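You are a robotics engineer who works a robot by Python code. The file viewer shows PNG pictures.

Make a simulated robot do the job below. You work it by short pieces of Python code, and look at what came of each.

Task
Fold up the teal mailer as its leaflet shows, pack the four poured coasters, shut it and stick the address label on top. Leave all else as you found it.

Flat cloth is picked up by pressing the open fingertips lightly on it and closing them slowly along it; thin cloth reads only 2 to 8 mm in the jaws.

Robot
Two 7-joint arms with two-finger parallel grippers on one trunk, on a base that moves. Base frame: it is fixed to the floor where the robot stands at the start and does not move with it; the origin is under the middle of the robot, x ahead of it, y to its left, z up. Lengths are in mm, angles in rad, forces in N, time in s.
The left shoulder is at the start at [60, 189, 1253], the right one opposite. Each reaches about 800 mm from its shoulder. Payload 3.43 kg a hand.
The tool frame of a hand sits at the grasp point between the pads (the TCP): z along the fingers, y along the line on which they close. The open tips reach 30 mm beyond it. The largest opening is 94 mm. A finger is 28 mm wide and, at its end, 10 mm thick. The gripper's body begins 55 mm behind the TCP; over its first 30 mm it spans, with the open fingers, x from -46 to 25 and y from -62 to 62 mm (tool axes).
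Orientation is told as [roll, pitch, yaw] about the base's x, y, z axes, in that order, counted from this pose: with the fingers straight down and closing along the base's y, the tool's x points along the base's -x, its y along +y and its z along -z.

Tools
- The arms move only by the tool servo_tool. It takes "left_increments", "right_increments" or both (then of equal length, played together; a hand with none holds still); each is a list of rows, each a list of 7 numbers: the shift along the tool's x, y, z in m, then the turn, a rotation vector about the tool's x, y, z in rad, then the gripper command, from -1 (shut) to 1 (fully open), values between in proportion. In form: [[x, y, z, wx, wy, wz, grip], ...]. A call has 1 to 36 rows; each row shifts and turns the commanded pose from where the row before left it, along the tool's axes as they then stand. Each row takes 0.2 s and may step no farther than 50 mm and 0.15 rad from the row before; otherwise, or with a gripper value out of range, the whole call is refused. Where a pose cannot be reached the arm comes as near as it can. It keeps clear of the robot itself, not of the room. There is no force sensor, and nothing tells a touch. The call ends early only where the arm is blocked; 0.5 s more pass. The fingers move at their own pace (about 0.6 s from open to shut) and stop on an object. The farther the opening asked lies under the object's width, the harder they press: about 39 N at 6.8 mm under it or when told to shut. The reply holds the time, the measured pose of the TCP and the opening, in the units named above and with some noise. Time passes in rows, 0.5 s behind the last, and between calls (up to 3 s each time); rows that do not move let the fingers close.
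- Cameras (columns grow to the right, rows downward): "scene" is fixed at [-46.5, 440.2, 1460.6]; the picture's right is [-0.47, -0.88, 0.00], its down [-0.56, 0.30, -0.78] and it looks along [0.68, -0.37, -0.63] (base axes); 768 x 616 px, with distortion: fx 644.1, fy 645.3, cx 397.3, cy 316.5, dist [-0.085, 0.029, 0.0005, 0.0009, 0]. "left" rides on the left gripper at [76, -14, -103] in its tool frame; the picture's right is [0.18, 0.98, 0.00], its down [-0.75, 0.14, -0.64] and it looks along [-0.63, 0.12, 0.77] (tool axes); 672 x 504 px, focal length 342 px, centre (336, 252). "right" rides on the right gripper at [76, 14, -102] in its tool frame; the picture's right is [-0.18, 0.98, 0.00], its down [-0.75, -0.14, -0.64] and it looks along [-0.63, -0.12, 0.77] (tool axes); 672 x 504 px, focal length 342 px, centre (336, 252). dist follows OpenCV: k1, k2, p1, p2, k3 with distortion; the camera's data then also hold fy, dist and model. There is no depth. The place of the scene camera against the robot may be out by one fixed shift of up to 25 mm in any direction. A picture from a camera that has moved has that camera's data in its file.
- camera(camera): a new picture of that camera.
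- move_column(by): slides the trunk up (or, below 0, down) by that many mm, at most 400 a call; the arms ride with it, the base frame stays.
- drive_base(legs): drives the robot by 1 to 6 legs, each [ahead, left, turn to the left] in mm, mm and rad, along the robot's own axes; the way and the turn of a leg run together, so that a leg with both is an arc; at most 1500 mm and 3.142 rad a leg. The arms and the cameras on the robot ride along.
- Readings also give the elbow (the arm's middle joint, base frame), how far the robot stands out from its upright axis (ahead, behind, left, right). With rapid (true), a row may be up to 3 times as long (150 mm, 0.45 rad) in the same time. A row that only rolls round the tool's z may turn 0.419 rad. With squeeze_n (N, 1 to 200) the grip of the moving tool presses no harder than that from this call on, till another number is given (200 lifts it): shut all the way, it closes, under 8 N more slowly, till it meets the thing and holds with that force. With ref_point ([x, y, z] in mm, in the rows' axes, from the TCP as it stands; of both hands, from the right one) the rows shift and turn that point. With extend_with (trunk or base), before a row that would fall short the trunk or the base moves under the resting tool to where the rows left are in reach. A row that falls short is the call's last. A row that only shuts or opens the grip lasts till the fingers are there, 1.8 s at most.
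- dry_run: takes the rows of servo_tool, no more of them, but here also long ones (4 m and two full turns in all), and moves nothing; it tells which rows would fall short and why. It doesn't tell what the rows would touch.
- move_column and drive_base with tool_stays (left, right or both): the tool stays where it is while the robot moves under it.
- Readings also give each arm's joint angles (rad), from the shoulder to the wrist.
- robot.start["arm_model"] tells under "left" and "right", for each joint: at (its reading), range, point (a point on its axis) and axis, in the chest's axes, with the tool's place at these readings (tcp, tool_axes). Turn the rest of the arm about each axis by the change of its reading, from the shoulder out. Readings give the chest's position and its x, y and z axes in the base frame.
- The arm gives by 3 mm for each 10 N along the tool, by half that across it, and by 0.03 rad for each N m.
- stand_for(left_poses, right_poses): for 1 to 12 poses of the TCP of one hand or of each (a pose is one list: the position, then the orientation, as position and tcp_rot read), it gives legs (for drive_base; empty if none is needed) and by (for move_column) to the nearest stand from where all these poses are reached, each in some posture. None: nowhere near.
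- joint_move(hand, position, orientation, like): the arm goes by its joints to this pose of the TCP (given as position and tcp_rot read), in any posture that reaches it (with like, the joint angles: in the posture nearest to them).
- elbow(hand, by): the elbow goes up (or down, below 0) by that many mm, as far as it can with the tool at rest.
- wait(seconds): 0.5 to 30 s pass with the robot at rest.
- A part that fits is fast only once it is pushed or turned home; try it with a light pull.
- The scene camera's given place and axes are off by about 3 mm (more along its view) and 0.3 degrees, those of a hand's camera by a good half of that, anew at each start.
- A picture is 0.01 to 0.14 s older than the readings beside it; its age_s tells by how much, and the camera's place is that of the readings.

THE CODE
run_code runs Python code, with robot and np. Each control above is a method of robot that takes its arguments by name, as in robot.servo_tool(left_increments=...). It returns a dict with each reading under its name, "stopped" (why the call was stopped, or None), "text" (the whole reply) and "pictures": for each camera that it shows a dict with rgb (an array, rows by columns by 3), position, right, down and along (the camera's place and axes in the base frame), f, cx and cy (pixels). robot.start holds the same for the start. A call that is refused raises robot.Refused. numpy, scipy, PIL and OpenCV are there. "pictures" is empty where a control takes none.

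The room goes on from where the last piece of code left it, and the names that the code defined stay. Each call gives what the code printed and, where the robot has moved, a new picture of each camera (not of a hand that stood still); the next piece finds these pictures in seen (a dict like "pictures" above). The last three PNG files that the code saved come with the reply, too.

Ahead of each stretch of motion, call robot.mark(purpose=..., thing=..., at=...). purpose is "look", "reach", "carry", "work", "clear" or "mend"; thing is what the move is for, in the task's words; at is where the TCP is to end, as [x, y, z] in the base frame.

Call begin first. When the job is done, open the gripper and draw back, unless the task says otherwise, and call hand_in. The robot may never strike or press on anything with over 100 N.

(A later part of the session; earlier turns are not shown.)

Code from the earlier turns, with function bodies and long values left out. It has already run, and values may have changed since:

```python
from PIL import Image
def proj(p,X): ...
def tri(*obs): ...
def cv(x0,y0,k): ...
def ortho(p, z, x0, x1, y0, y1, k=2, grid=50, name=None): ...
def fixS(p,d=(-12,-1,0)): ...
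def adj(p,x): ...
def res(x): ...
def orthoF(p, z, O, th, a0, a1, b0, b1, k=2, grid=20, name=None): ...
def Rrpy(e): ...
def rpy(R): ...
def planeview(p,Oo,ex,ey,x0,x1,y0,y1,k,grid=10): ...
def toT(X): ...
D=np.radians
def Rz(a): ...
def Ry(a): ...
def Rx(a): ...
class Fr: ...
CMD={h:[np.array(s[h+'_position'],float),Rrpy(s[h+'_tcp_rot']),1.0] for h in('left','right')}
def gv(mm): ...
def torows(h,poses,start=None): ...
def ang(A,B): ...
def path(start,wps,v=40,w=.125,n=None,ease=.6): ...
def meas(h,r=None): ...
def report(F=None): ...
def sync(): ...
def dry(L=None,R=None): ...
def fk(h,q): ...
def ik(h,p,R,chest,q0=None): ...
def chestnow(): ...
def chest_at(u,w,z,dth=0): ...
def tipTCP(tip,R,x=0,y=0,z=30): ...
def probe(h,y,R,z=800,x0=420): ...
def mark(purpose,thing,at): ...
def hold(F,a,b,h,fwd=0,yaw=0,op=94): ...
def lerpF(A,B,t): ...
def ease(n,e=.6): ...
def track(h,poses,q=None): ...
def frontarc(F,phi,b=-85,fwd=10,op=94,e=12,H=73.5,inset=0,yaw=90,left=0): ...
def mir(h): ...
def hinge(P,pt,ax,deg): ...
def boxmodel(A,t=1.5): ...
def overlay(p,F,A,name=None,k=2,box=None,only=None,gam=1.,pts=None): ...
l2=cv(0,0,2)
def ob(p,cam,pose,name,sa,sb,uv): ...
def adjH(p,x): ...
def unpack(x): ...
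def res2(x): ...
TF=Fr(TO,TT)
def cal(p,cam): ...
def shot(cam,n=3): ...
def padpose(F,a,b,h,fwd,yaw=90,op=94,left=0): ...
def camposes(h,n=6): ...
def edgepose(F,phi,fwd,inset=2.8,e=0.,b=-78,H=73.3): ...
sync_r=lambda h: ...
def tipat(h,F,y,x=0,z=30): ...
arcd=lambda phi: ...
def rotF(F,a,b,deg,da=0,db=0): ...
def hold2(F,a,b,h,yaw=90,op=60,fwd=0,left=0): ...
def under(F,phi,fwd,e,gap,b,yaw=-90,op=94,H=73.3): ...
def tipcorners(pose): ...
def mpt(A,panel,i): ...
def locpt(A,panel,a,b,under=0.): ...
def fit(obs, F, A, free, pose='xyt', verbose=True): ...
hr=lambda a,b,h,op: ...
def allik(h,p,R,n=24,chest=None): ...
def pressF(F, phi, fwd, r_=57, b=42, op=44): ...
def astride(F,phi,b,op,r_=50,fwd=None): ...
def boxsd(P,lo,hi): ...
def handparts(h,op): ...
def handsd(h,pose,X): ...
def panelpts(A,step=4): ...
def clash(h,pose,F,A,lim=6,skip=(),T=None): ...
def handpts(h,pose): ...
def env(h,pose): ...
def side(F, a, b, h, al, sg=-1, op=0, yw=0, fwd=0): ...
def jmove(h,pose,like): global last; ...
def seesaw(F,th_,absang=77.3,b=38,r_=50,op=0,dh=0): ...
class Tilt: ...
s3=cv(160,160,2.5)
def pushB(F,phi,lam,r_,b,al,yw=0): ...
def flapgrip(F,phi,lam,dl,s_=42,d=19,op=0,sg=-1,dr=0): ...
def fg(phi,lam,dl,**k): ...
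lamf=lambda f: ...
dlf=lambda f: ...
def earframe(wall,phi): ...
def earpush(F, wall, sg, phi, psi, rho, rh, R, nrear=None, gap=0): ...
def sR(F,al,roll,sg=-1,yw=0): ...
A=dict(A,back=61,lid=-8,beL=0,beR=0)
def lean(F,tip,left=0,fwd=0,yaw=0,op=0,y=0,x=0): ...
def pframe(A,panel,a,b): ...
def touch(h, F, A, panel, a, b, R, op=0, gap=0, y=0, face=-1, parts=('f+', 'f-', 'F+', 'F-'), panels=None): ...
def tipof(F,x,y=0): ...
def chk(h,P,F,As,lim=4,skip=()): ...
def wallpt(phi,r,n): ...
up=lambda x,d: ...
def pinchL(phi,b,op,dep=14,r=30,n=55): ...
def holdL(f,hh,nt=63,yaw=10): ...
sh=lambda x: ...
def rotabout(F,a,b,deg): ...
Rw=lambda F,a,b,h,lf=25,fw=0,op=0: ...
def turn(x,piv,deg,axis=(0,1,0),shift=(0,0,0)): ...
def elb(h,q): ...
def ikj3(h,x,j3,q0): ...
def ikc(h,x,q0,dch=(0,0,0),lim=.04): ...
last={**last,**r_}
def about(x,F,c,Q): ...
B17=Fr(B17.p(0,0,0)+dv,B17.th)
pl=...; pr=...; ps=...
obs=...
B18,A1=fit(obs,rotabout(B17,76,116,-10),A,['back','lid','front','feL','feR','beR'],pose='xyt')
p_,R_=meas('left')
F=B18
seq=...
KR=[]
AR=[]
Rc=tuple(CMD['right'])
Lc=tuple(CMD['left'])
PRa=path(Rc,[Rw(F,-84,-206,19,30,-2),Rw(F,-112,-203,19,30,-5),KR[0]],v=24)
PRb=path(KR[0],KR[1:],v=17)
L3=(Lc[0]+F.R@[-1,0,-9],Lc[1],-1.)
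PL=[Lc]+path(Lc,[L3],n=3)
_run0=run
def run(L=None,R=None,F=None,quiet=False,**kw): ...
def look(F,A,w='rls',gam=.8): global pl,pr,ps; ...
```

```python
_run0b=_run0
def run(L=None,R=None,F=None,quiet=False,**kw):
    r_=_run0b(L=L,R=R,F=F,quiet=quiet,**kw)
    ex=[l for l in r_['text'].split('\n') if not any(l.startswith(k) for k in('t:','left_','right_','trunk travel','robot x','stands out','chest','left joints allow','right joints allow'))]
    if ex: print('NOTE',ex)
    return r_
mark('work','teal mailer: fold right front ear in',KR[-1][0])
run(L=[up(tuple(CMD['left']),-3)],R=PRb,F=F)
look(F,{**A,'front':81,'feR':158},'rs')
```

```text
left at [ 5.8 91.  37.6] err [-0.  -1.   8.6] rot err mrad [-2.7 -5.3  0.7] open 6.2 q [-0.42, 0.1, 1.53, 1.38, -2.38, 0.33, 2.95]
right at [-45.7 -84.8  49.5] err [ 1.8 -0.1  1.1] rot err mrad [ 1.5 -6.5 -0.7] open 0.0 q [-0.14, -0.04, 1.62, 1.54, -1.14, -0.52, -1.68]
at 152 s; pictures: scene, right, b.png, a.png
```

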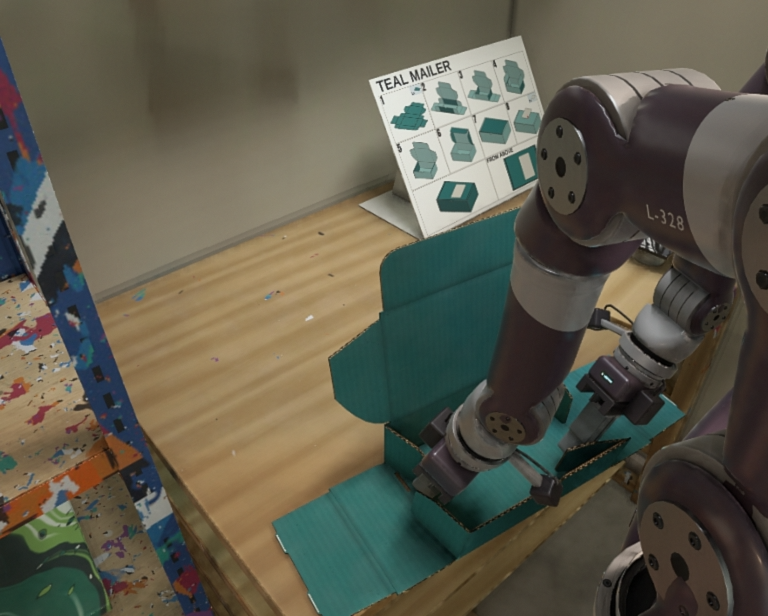

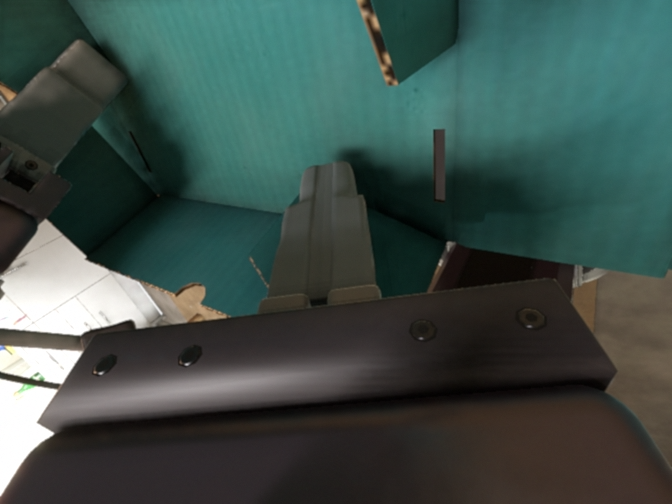

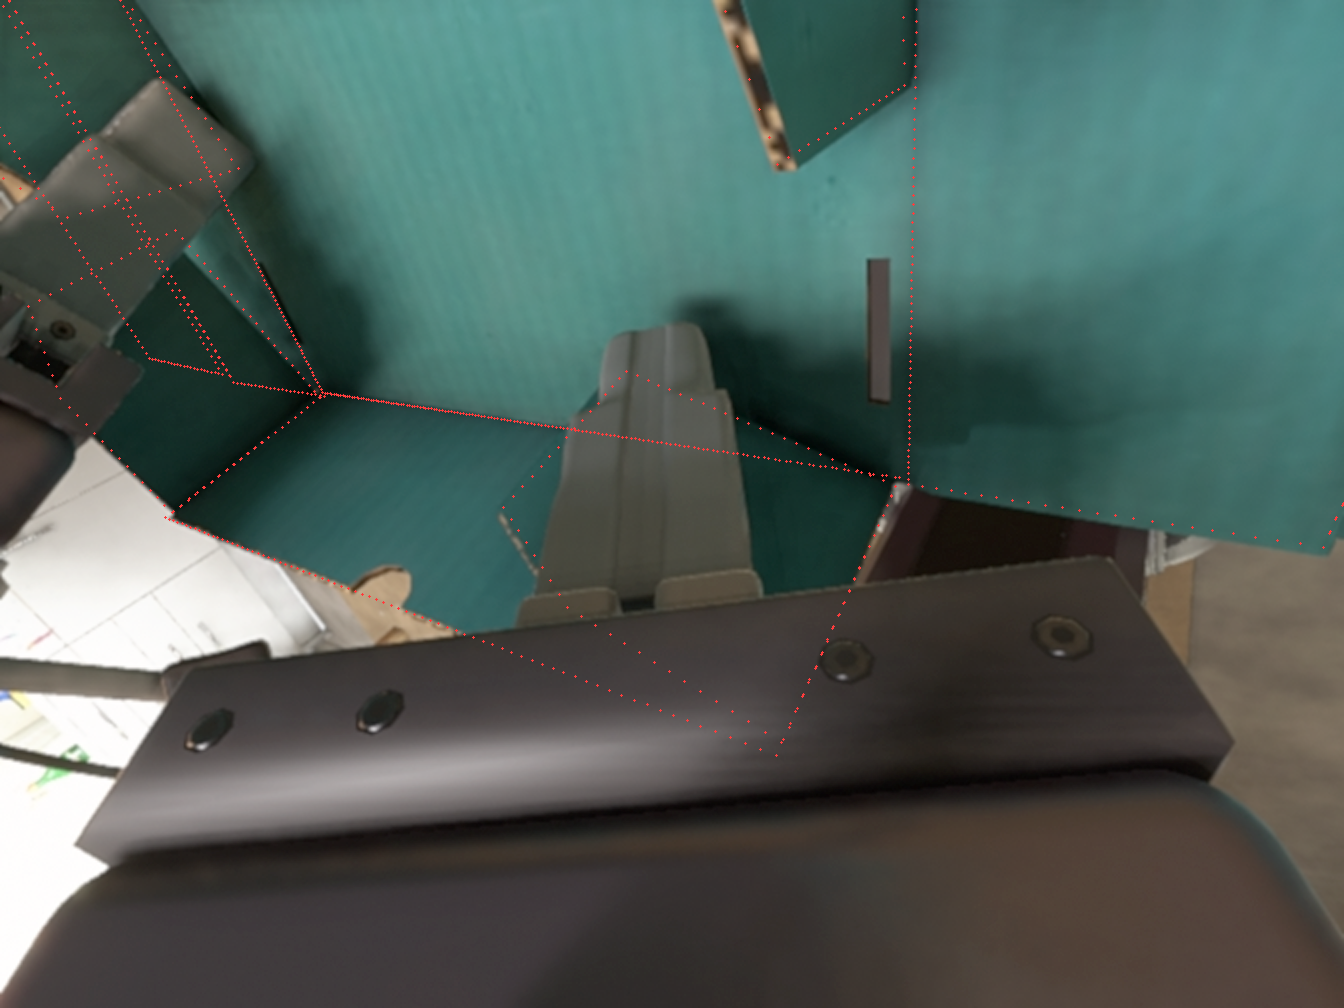

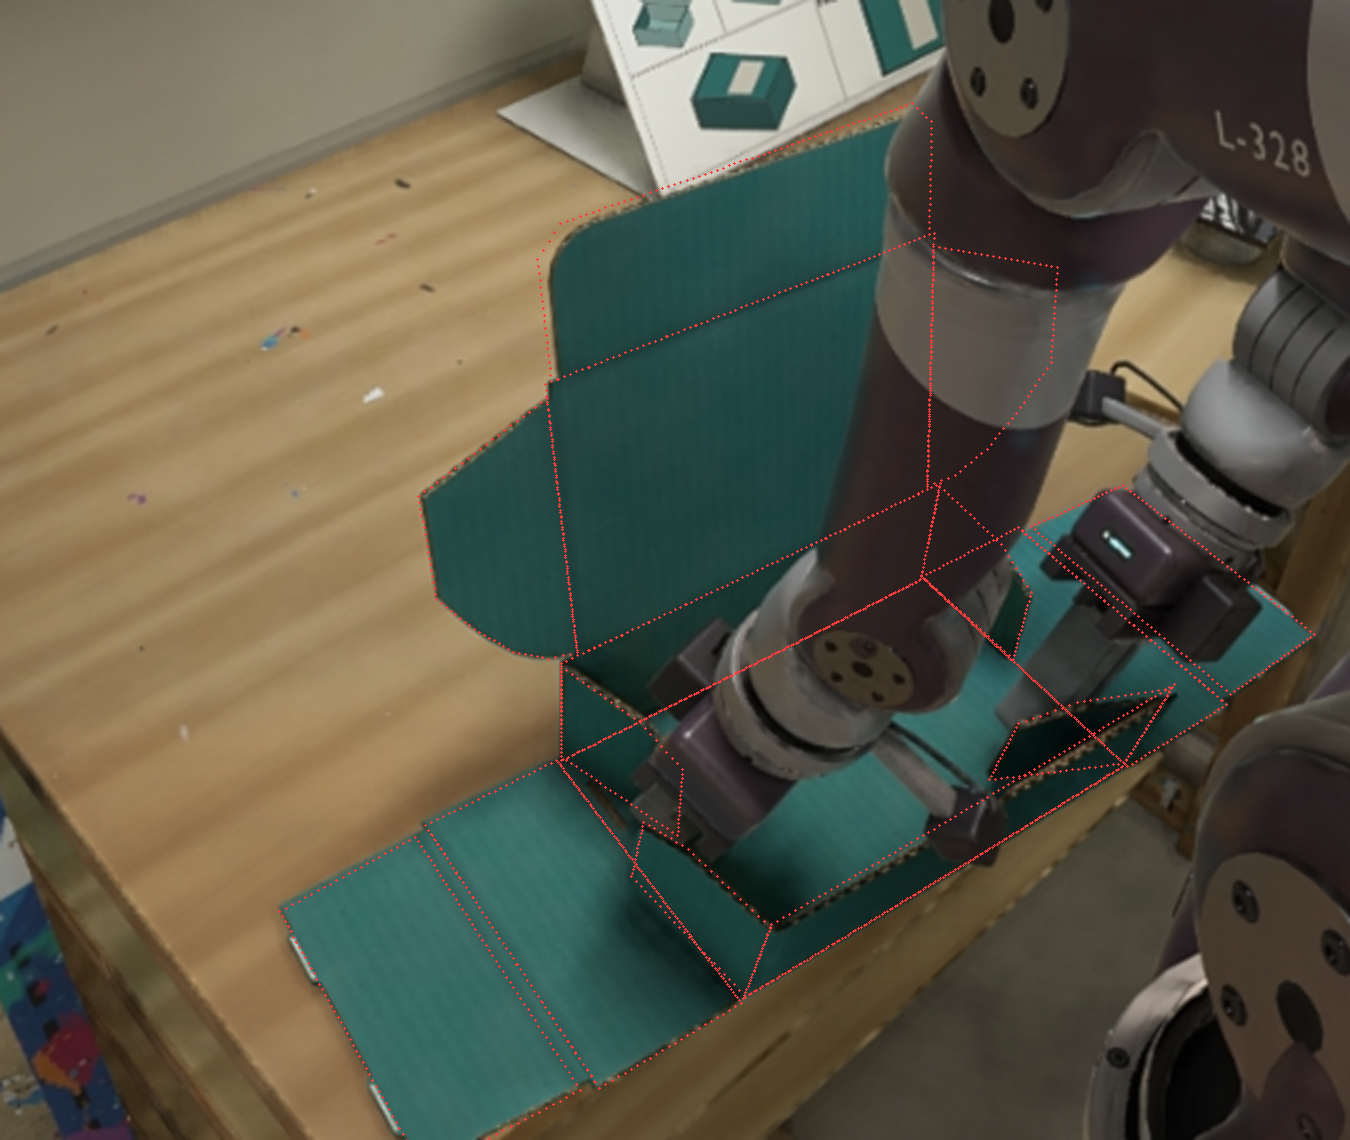

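```python
A.update(front=79,feR=88)
def rollpose(h,F,A,sg,t0,ts,rho,lf,fw,yaw,a0,ogap=None,gap=0,op=0):
    S='L' if sg>0 else 'R';A_={**A,'out'+S:t0,'roll'+S:ts/2+min(2,ts/10),'in'+S:ts/2-min(2,ts/10)}
    R=F.rot(yaw,fw,-sg*lf);ys=np.sign((F.R.T@R)[1,1]*sg)     # tool y sign of the outer finger
    inn=('f-','F-') if ys>0 else ('f+','F+')
    for it in range(4):
        x=touch(h,F,A_,'in'+S,a0,sg*(198+rho),R,op=op,y=-ys*(op/2+5),parts=inn if ogap is not None else ('f+','f-','F+','F-'),gap=gap)
        if ogap is None: break
        s_=sg*F.inv(x[0]+R@[0,ys*op/2,29])[1];op=float(np.clip(op+(119.2+ogap-s_)/np.cos(D(lf)),0,94))
    return x,A_
seq=[(0,0,62,50,0,None),(12,9,58,50,0,None),(26,16,50,50,2,None),(45,22,40,48,4,None),(68,25,30,46,6,None),(88,28,23,44,8,None),(90,50,26,42,9,6),(90,75,33,36,10,2.5),(90,100,42,29,10,1),(90,125,49,21,10,.5),(90,148,52,13,10,.5),(90,166,52,6,10,1.5)]
KS=[];AS=[]
for t0,ts,rho,lf,fw,og in seq:
    x,A_=rollpose('right',F,A,-1,t0,ts,rho,lf,fw,-180,-8,og);KS.append(x);AS.append(A_)
chk('right',KS,F,AS)
for x in KS: print('inner tip',tipof(F,x,-((x[2]+1)*23.5+5)),'outer pad',tipof(F,x,(x[2]+1)*23.5),'L dist',min(d.min() for d in handsd('left',tuple(CMD['left']),handpts('right',x)).values()).round(0))
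print(track('right',KS).round(2))
```

```text
[  -8. -263.  -18.] op 0 [('f-', 'inR', 1)] (33, 92, 644)
[  -8. -258.   25.] op 0 [('f-', 'inR', 1)] (77, 92, 639)
[  -8. -234.   63.] op 0 [('f-', 'inR', 1)] (116, 102, 617)
[  -8. -198.   91.] op 0 [('f-', 'inR', 1)] (83, 125, 582)
[  -8. -153.  104.] op 0 [('f-', 'inR', 1)] (97, 155, 540)
[  -8. -116.  101.] op 0 [('f-', 'inR', 1)] (95, 180, 506)
[  -8. -112.   85.] op 33 [('f-', 'inR', 1)] (69, 179, 491)
[  -8. -104.   77.] op 43 [('f+', 'feR', 2), ('f+', 'outR', 3), ('f-', 'inR', 1)] (60, 192, 478)
[ -8. -97.  62.] op 51 [('f+', 'feR', 1), ('f+', 'beR', 4), ('f+', 'outR', 1), ('f-', 'inR', 1), ('cam', 'dustR', -5)] (46, 200, 466)
[ -8. -96.  44.] op 49 [('f+', 'feR', 1), ('f+', 'beR', 3), ('f+', 'outR', 1), ('f-', 'inR', 1), ('cam', 'dustR', -7)] (33, 206, 464)
[  -8. -102.   31.] op 37 [('f+', 'feR', 1), ('f+', 'beR', 3), ('f+', 'outR', 1), ('f-', 'inR', 1), ('cam', 'dustR', -5)] (26, 212, 468)
[  -8. -109.   25.] op 23 [('f+', 'feR', 2), ('f+', 'beR', 4), ('f+', 'outR', 2), ('f-', 'inR', 1), ('cam', 'dustR', -3)] (25, 218, 464)
inner tip [  -8. -260.  -15.] outer pad [  -8. -263.  -18.] L dist 293.0
inner tip [  -8. -255.   29.] outer pad [  -8. -258.   25.] L dist 276.0
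inner tip [  -8. -231.   67.] outer pad [  -8. -234.   63.] L dist 247.0
inner tip [  -8. -194.   94.] outer pad [  -8. -198.   91.] L dist 207.0
inner tip [  -8. -150.  107.] outer pad [  -8. -153.  104.] L dist 162.0
inner tip [  -8. -112.  105.] outer pad [  -8. -116.  101.] L dist 125.0
inner tip [ -8. -96. 100.] outer pad [  -8. -125.   74.] L dist 109.0
inner tip [ -8. -83.  93.] outer pad [  -8. -121.   65.] L dist 96.0
inner tip [ -8. -70.  77.] outer pad [  -8. -120.   49.] L dist 85.0
inner tip [ -8. -69.  54.] outer pad [  -8. -119.   35.] L dist 87.0
inner tip [ -8. -79.  36.] outer pad [  -8. -119.   27.] L dist 78.0
inner tip [ -8. -93.  27.] outer pad [  -8. -121.   24.] L dist 76.0
[[ 0.8  0.8  1.1  1.1 -2.3 -1.  -1.4  0. ]
 [ 0.8  0.6  1.1  1.2 -2.3 -1.  -1.4  0. ]
 [ 0.8  0.4  1.2  1.4 -2.2 -1.  -1.4  0. ]
 [ 0.7  0.2  1.2  1.5 -2.1 -0.9 -1.5  0. ]
 [ 0.5  0.1  1.3  1.6 -1.9 -0.8 -1.5  0. ]
 [ 0.3 -0.1  1.4  1.7 -1.7 -0.8 -1.5  0. ]
 [ 0.3 -0.1  1.5  1.6 -1.6 -0.7 -1.6  0. ]
 [ 0.2 -0.1  1.5  1.6 -1.4 -0.6 -1.6  0. ]
 [ 0.  -0.1  1.5  1.6 -1.3 -0.5 -1.6  0. ]
 [-0.1 -0.2  1.6  1.6 -1.2 -0.3 -1.6  0. ]
 [-0.2 -0.1  1.6  1.5 -1.2 -0.2 -1.5  0. ]
 [-0.3 -0.1  1.5  1.5 -1.2 -0.  -1.5  0. ]]
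at 152 s; pictures: none, as the robot has not moved
```

```python
seq=[(0,0,60,50,0,None),(12,9,57,50,0,None),(26,16,50,50,2,None),(45,22,40,48,4,None),(68,25,30,46,6,None),(88,28,23,44,8,None),(90,50,26,42,10,6),(90,75,33,36,11,2.5),(90,100,42,29,11,1),(90,125,49,21,11,.5),(90,148,52,13,11,.5),(90,166,52,6,11,1.5)]
KS=[];AS=[]
for t0,ts,rho,lf,fw,og in seq:
    x,A_=rollpose('right',F,A,-1,t0,ts,rho,lf,fw,-180,-13,og);KS.append(x);AS.append(A_)
k0=up(KS[0],-5)
PRc=path(tuple(CMD['right']),[Rw(F,-28,-98,25,30,6),Rw(F,-27,-145,32,33,5),Rw(F,-18,-245,32,43,2),Rw(F,-13,-292,8,49,0),Rw(F,-13,-288,-20,50,0),k0],v=34)
chk('right',PRc,F,A,lim=4)
r_=dry(R=PRc+path(k0,KS[1:],v=25))
if 'every row' in r_['text']:
    mark('work','teal mailer: hold right front ear crease',CMD['right'][0])
    r_=robot.wait(seconds=3.5);last={**last,**r_}
    mark('reach','teal mailer: right side flap',k0[0])
    run(R=PRc,F=F);look(F,A,'rs')
```

```text
[-35. -82.  23.] op 0 [('F+', 'feR', -7), ('cam', 'dustR', 4)] (117, 207, 484)
[ -27. -107.   26.] op 0 [('f+', 'feR', -5), ('f-', 'feR', -3), ('F-', 'feR', -6), ('cam', 'dustR', 3)] (119, 188, 503)
[ -27. -142.   32.] op 0 [] (120, 163, 535)
[ -25. -176.   33.] op 0 [] (114, 137, 566)
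[ -22. -211.   33.] op 0 [] (107, 117, 598)
[ -18. -244.   32.] op 0 [] (100, 107, 628)
[ -14. -281.   21.] op 0 [] (80, 103, 662)
[ -13. -291.   -6.] op 0 [] (47, 99, 672)
[ -13. -279.  -23.] op 0 [] (28, 99, 661)
[ -13. -261.  -25.] op 0 [] (27, 96, 644)
every row is in reach
left at [ 7.8 88.8 37.1] err [ 1.9 -3.3  8.1] rot err mrad [ 0.6 -9.4  2.5] open 6.2 q [-0.42, 0.11, 1.55, 1.35, -2.38, 0.33, 2.95]
right at [ -13.4 -283.8   -5.2] err [-0.4  0.3  0.4] rot err mrad [ 0.3 -3.  -1.5] open 0.0 q [0.85, 0.91, 0.95, 1.26, -2.27, -0.88, -1.55]
at 158 s; pictures: scene, right, b.png, a.png
```

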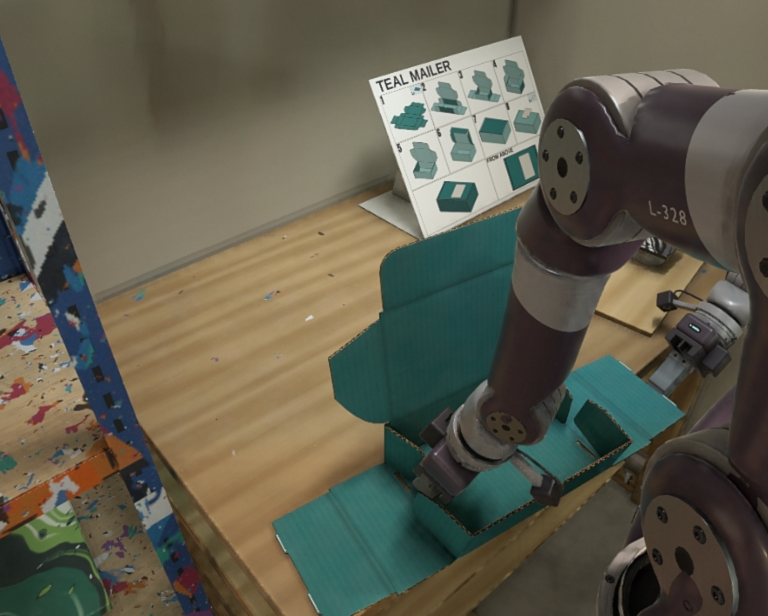

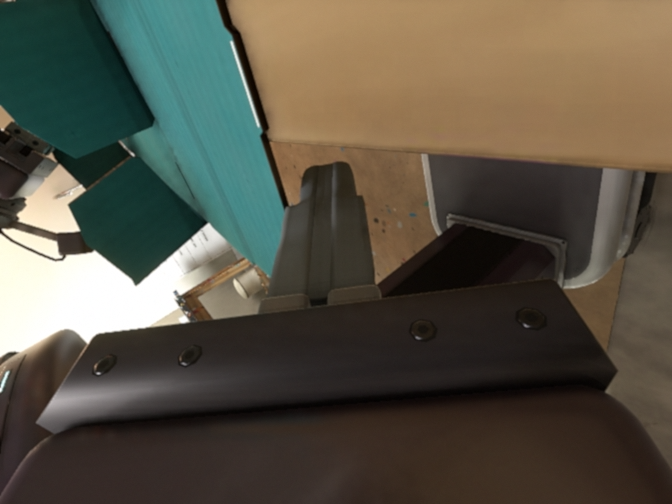

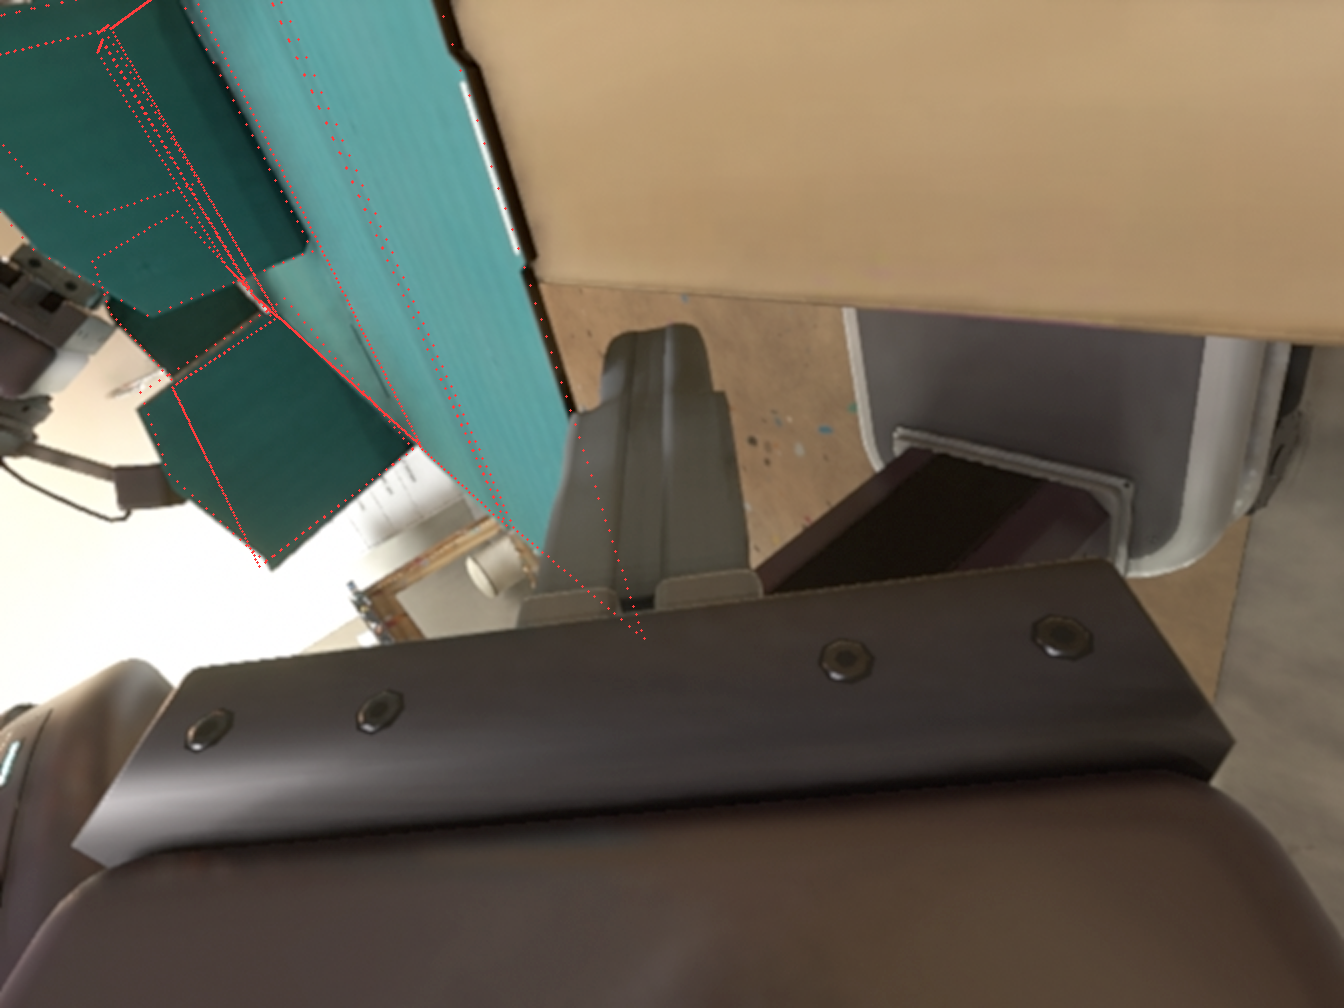

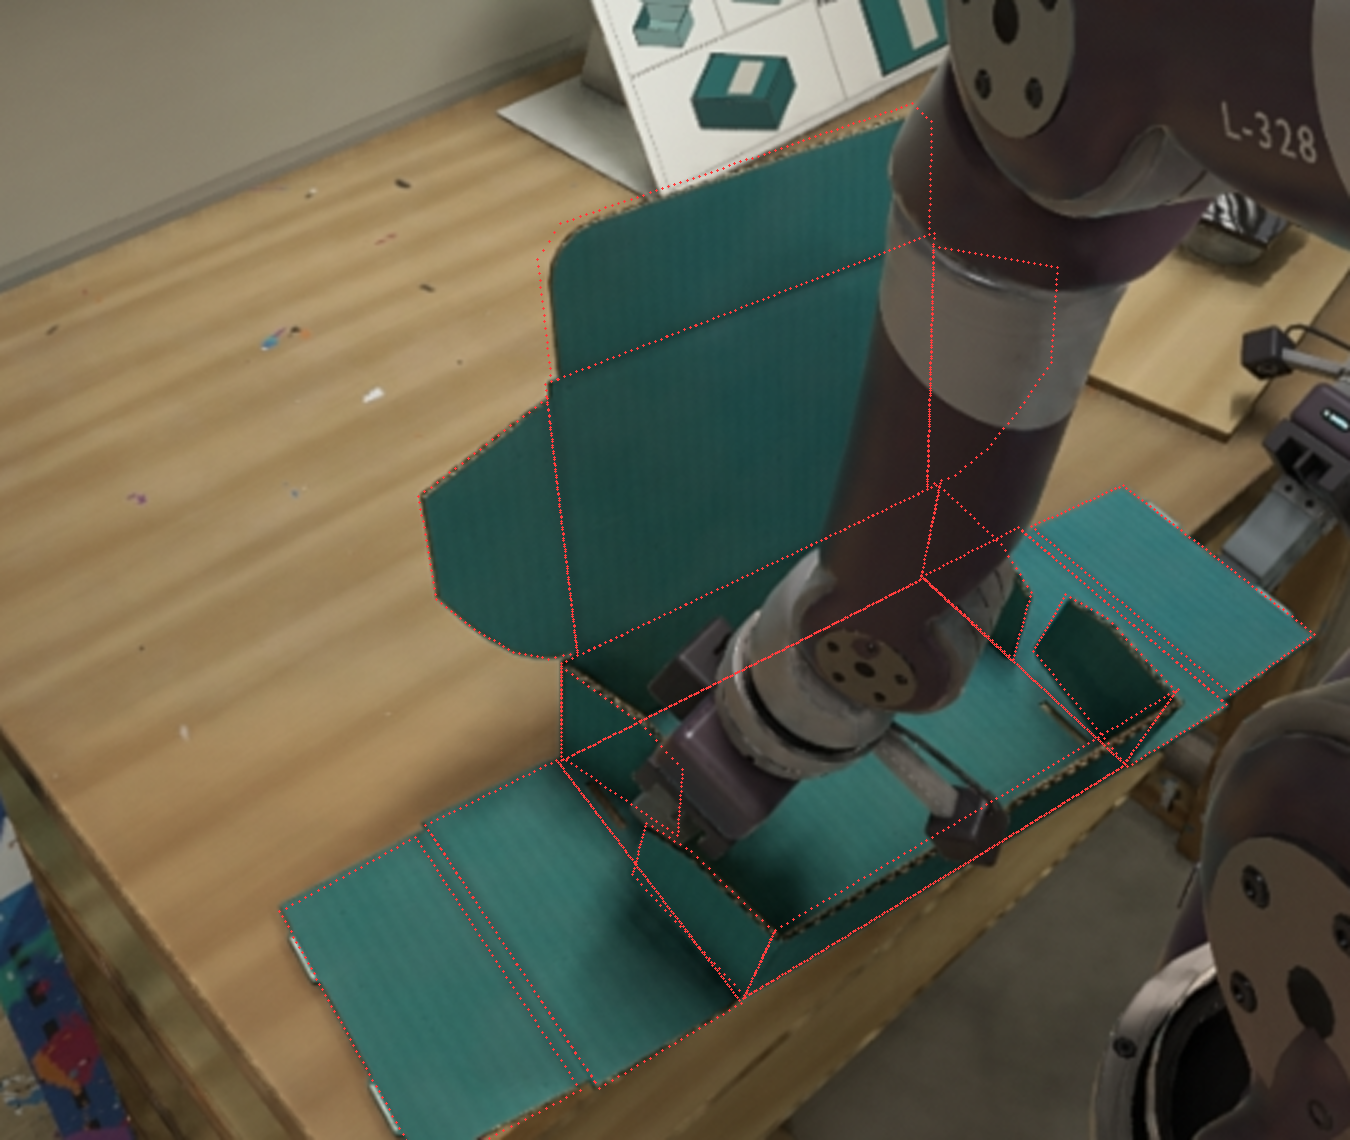

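```python
A.update(front=76.5,feR=88)
for A_ in AS: A_.update(front=76.5)
P=path(tuple(CMD['right']),KS[1:6],v=24);print(len(P))
mark('work','teal mailer: stand right outer wall up',KS[5][0])
run(R=P,F=F);look(F,AS[5],'rs')
```

```text
11
left at [ 7.8 89.5 36.4] err [ 2.  -2.6  7.4] rot err mrad [ 1.4 -9.2  2.9] open 6.2 q [-0.42, 0.11, 1.55, 1.35, -2.38, 0.33, 2.95]
right at [ -18.3 -139.4  124.6] err [-1.2 -3.7  2.6] rot err mrad [ 2.7 -5.  -7.1] open 0.0 q [0.33, 0.09, 1.23, 1.84, -1.52, -0.78, -1.74]
at 161 s; pictures: scene, right, b.png, a.png
```

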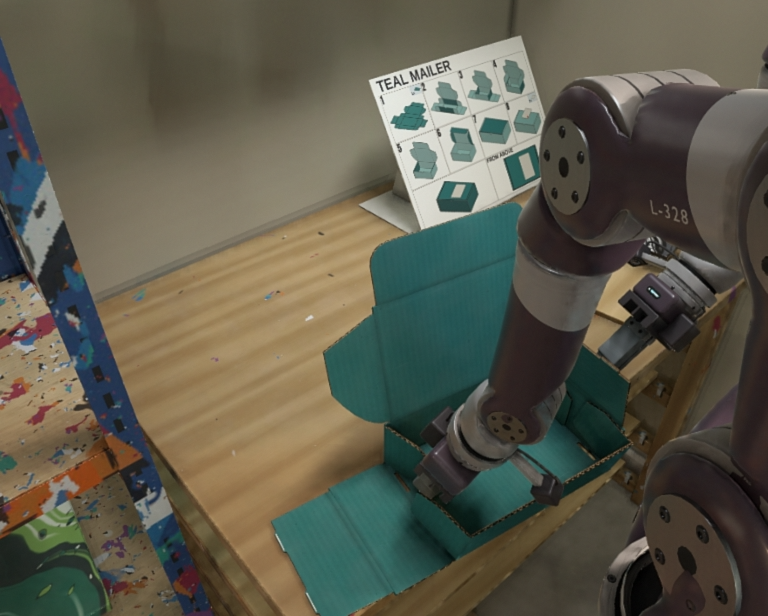

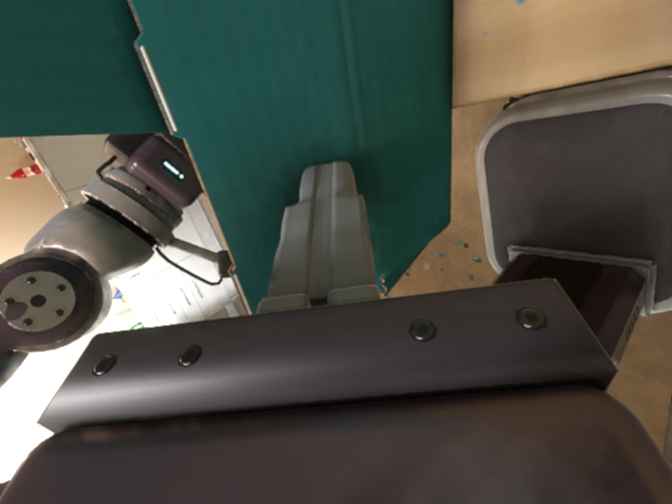

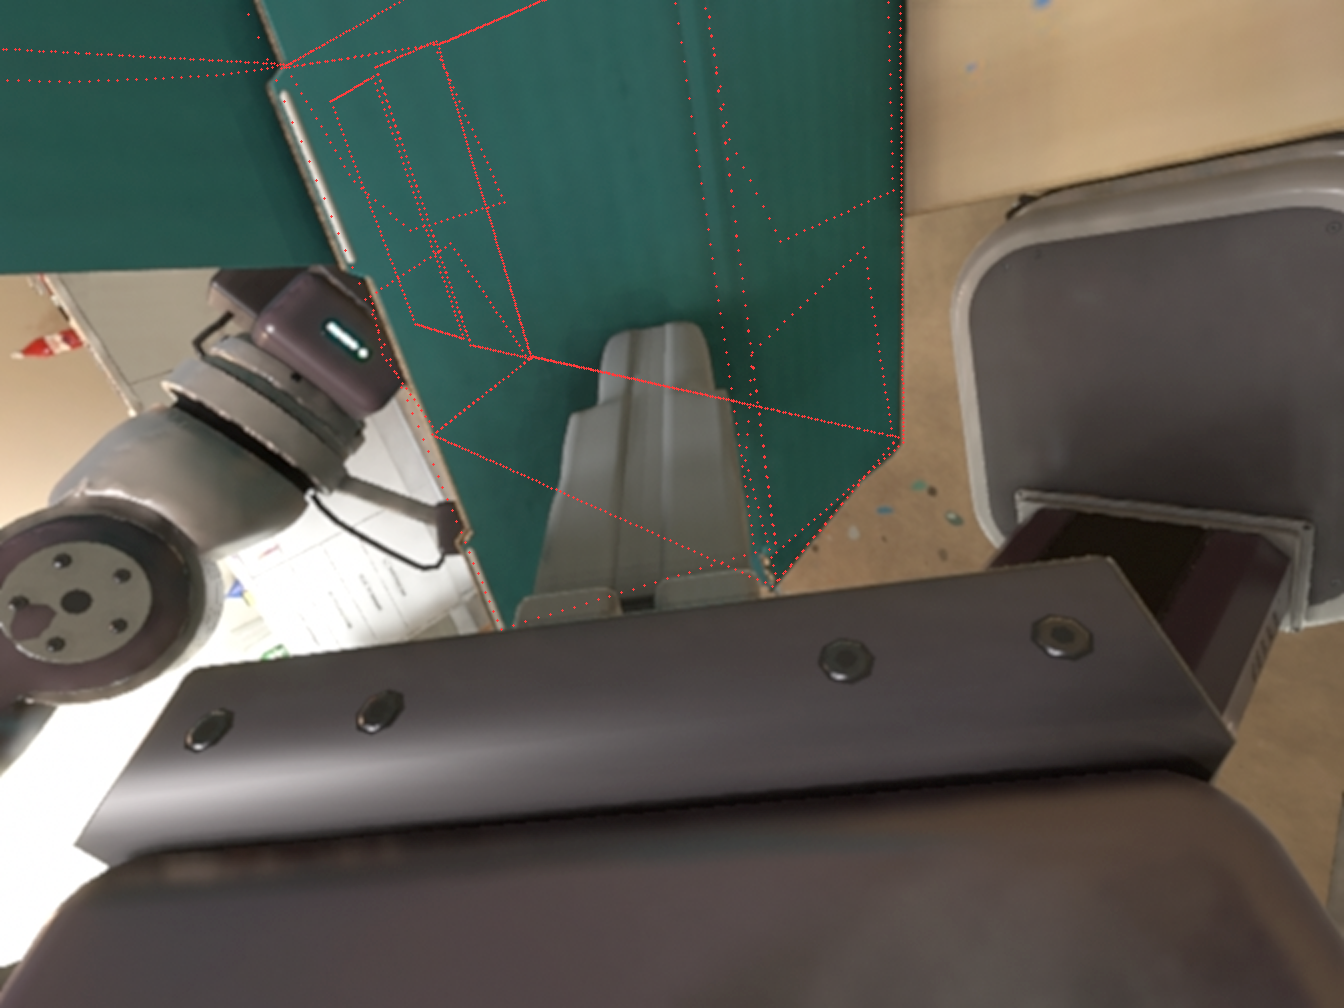

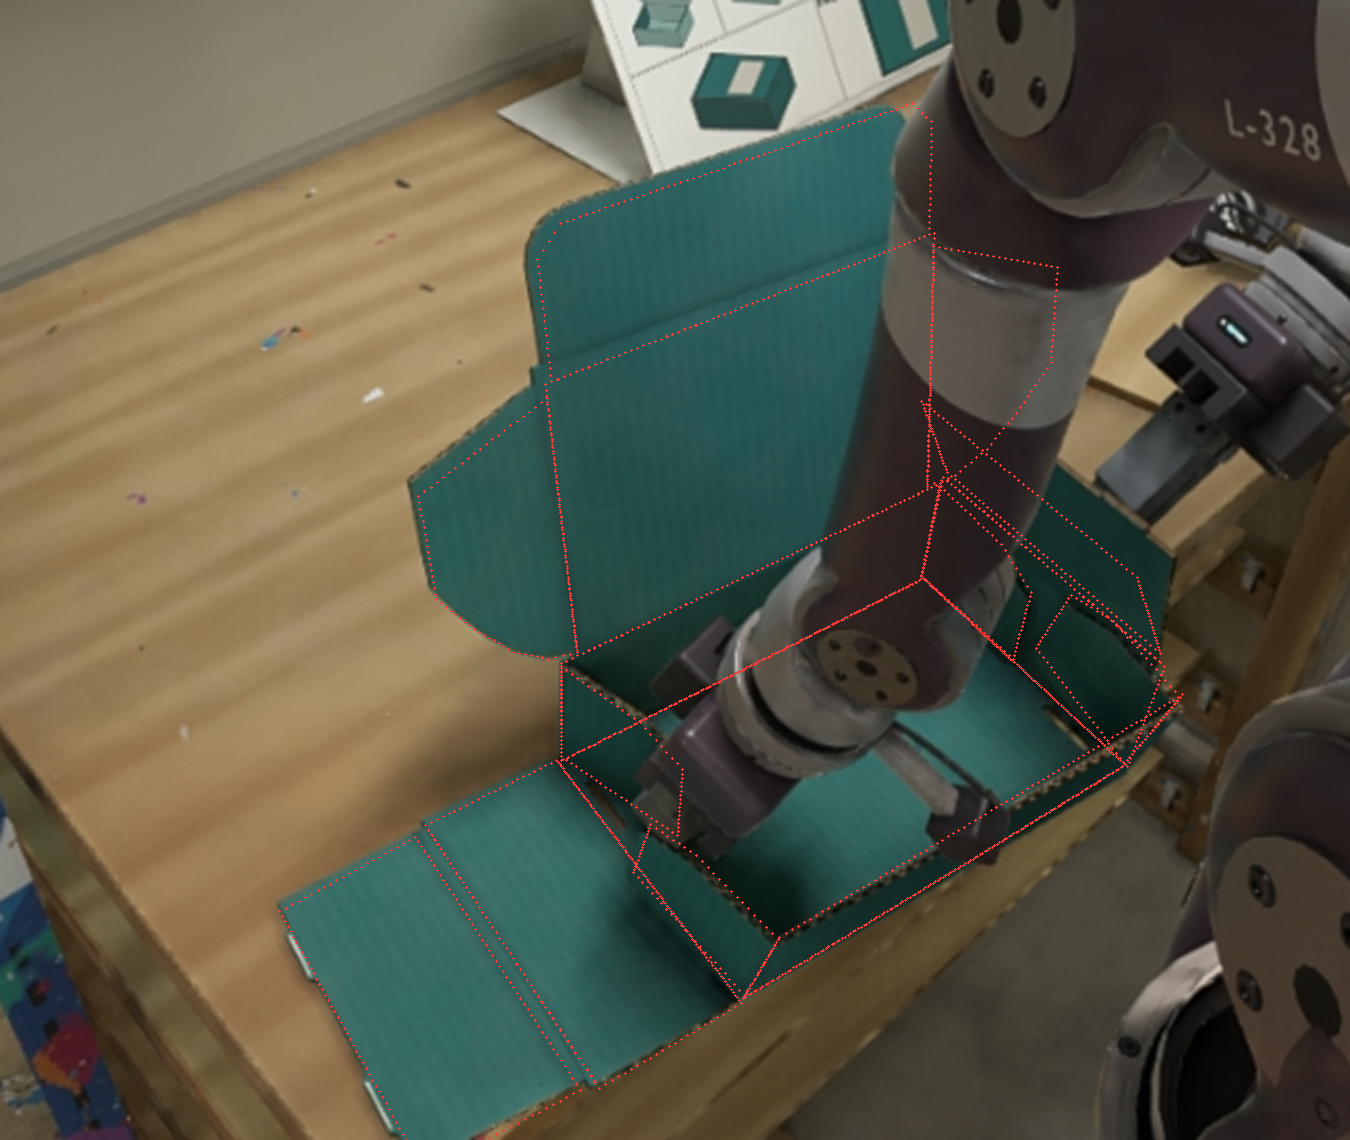

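```python
obs=[(ps,'dustL',268,171,s3(408,482)),(ps,'dustL',214,171,s3(432,591)),(ps,'lid',297,107,s3(538,370)),(ps,'back',149,116,s3(560,660)),(ps,'inR',-70.5,-269.5,s3(1173,556)),(ps,'outR',-77.5,-191,s3(1163,660)),(ps,'front',-149.5,116,s3(783,938)),
(pr,'inR',27,-269.5,l2(365,275)),(pr,'inR',53,-269.5,l2(285,66)),(pr,'outR',-77.5,-191,l2(775,590))]
_,A1=fit(obs,F,AS[5],['lid','back','outR','rollR','inR','front'],pose='none')
ims=[]
for d in (45,60,75,90):
    ims.append(overlay(pr,F,{**A1,'dustR':d},None,k=1,only=('dustR','lid'),gam=.6))
Image.fromarray(np.vstack([np.hstack(ims[:2]),np.hstack(ims[2:])])).save('b.png')
overlay(pl,F,A1,'c.png',k=2,gam=.6);
```

```text
shift [-0. -0.  0.] rot [ 0. -0. -0.] {'lid': np.float64(-11.7), 'back': np.float64(89.2), 'outR': np.float64(87.9), 'rollR': np.float64(-36.1), 'inR': np.float64(52.2), 'front': np.float64(75.6)} res [  0.1   1.5  -0.9   0.3  -2.4   1.2  -0.8   0.   -0.8  -1.1   0.7   2.4
  -0.7   0.5  -2.1 -16.    0.7  -5.4   0.6 -19.2]
at 161 s; pictures: b.png, c.png
```

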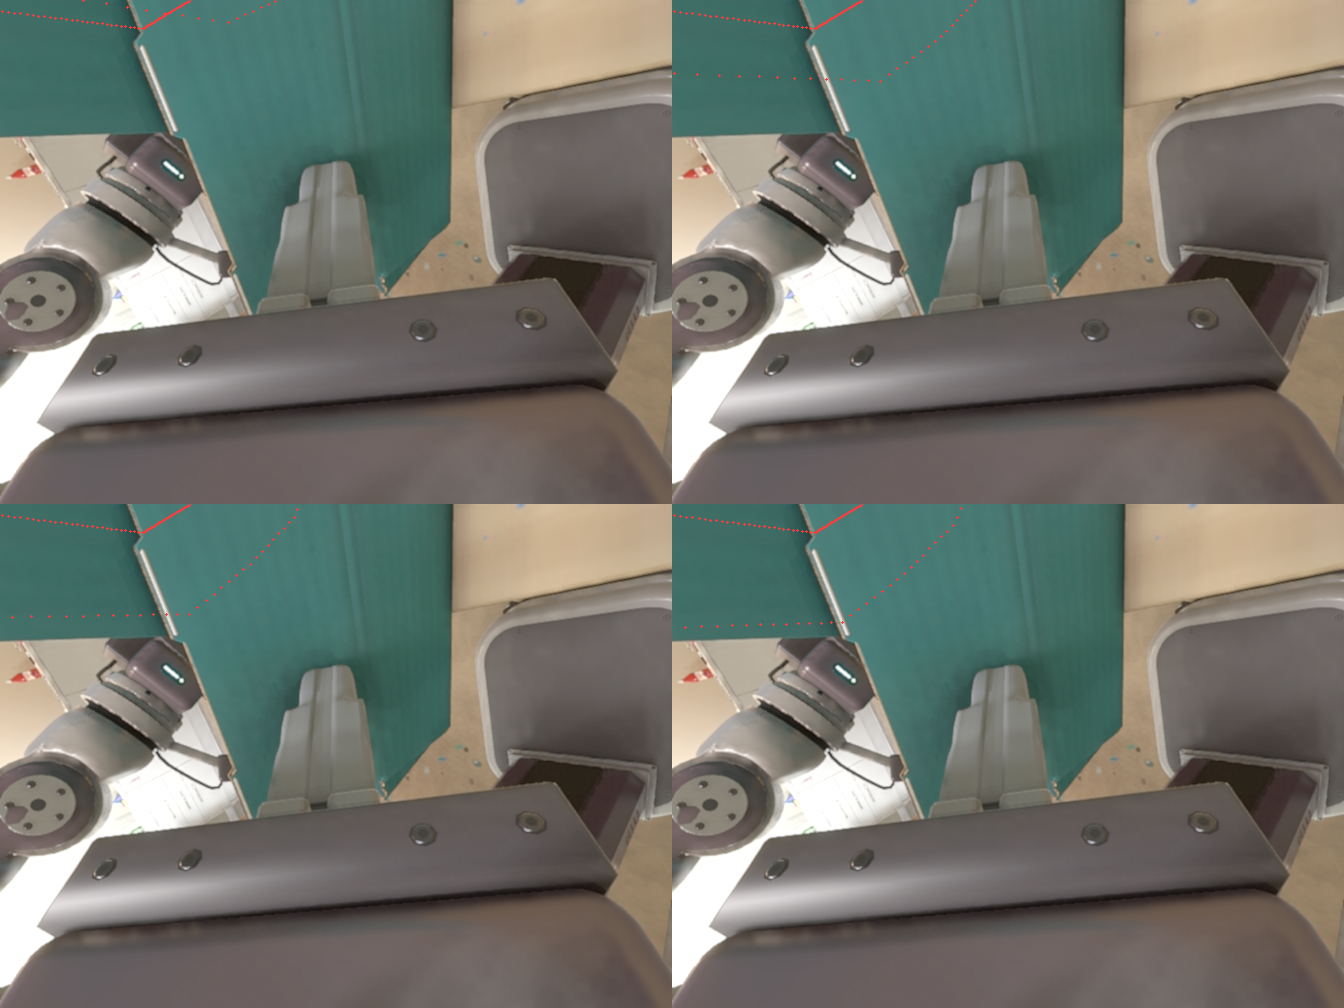

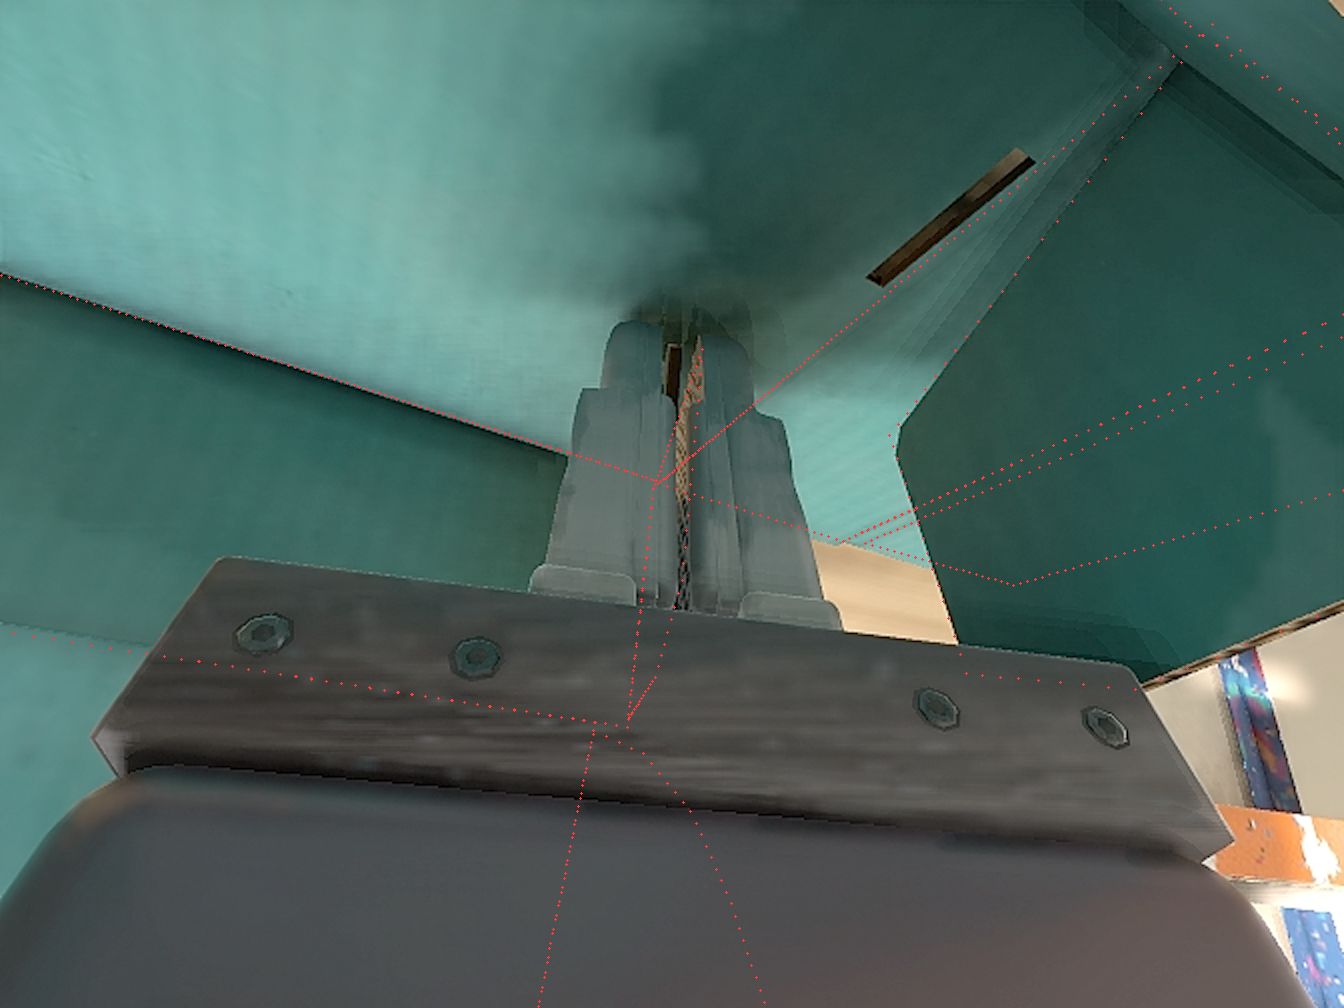

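```python
LH=tuple(CMD['left'])            # pressing pose, to return to
p_,R_=meas('left');Lun=(LH[0]+F.R@[0.5,-0.5,7],LH[1],-1.)
Lb=[about(Lun,F,(76,115.5,1.2),Ry(D(d))) for d in (2,6,11,16,19)]
PL=[up(LH,4),Lun]+Lb
for x in Lb[::2]: print(tipof(F,x),np.degrees(rpy(F.R.T@x[1])))
print(track('left',PL).round(2))
r_=dry(L=PL+PL[::-1]+[LH])
if 'every row' in r_['text']:
    mark('mend','teal mailer: free right dust flap',PL[-1][0])
    run(L=PL,F=F);look(F,{**AS[5],'back':71,'lid':-13,'dustR':45,'rollR':8,'inR':7},'rs')
```

```text
[19. 95. 11.] [  0.4 -22.6  17.7]
[21. 95. 20.] [  3.2 -14.   16.8]
[24. 95. 27.] [ 5.5 -6.3 16.4]
[[-0.4  0.2  1.5  1.3 -2.4  0.3  2.9  0. ]
 [-0.4  0.1  1.5  1.4 -2.4  0.3  2.9  0. ]
 [-0.4  0.2  1.4  1.4 -2.3  0.3  2.9  0. ]
 [-0.4  0.3  1.2  1.5 -2.2  0.2  2.7  0. ]
 [-0.4  0.5  0.9  1.7 -2.   0.2  2.5  0. ]
 [-0.4  0.7  0.5  1.9 -1.8  0.1  2.3  0. ]
 [-0.4  0.9  0.1  2.  -1.5  0.1  1.9  0. ]]
every row is in reach
left at [21.5 94.6 55.4] err [ 0.   3.  -1.4] rot err mrad [ 1.5  6.4 -1.8] open 6.3 q [-0.35, 0.84, 0.24, 2.02, -1.66, 0.14, 2.14]
right at [ -15.9 -135.9  123.3] err [ 1.3 -0.2  1.3] rot err mrad [ 4.1 -1.1 -5. ] open 0.0 q [0.32, 0.1, 1.23, 1.83, -1.51, -0.78, -1.74]
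at 163 s; pictures: scene, right, left, b.png, a.png
```

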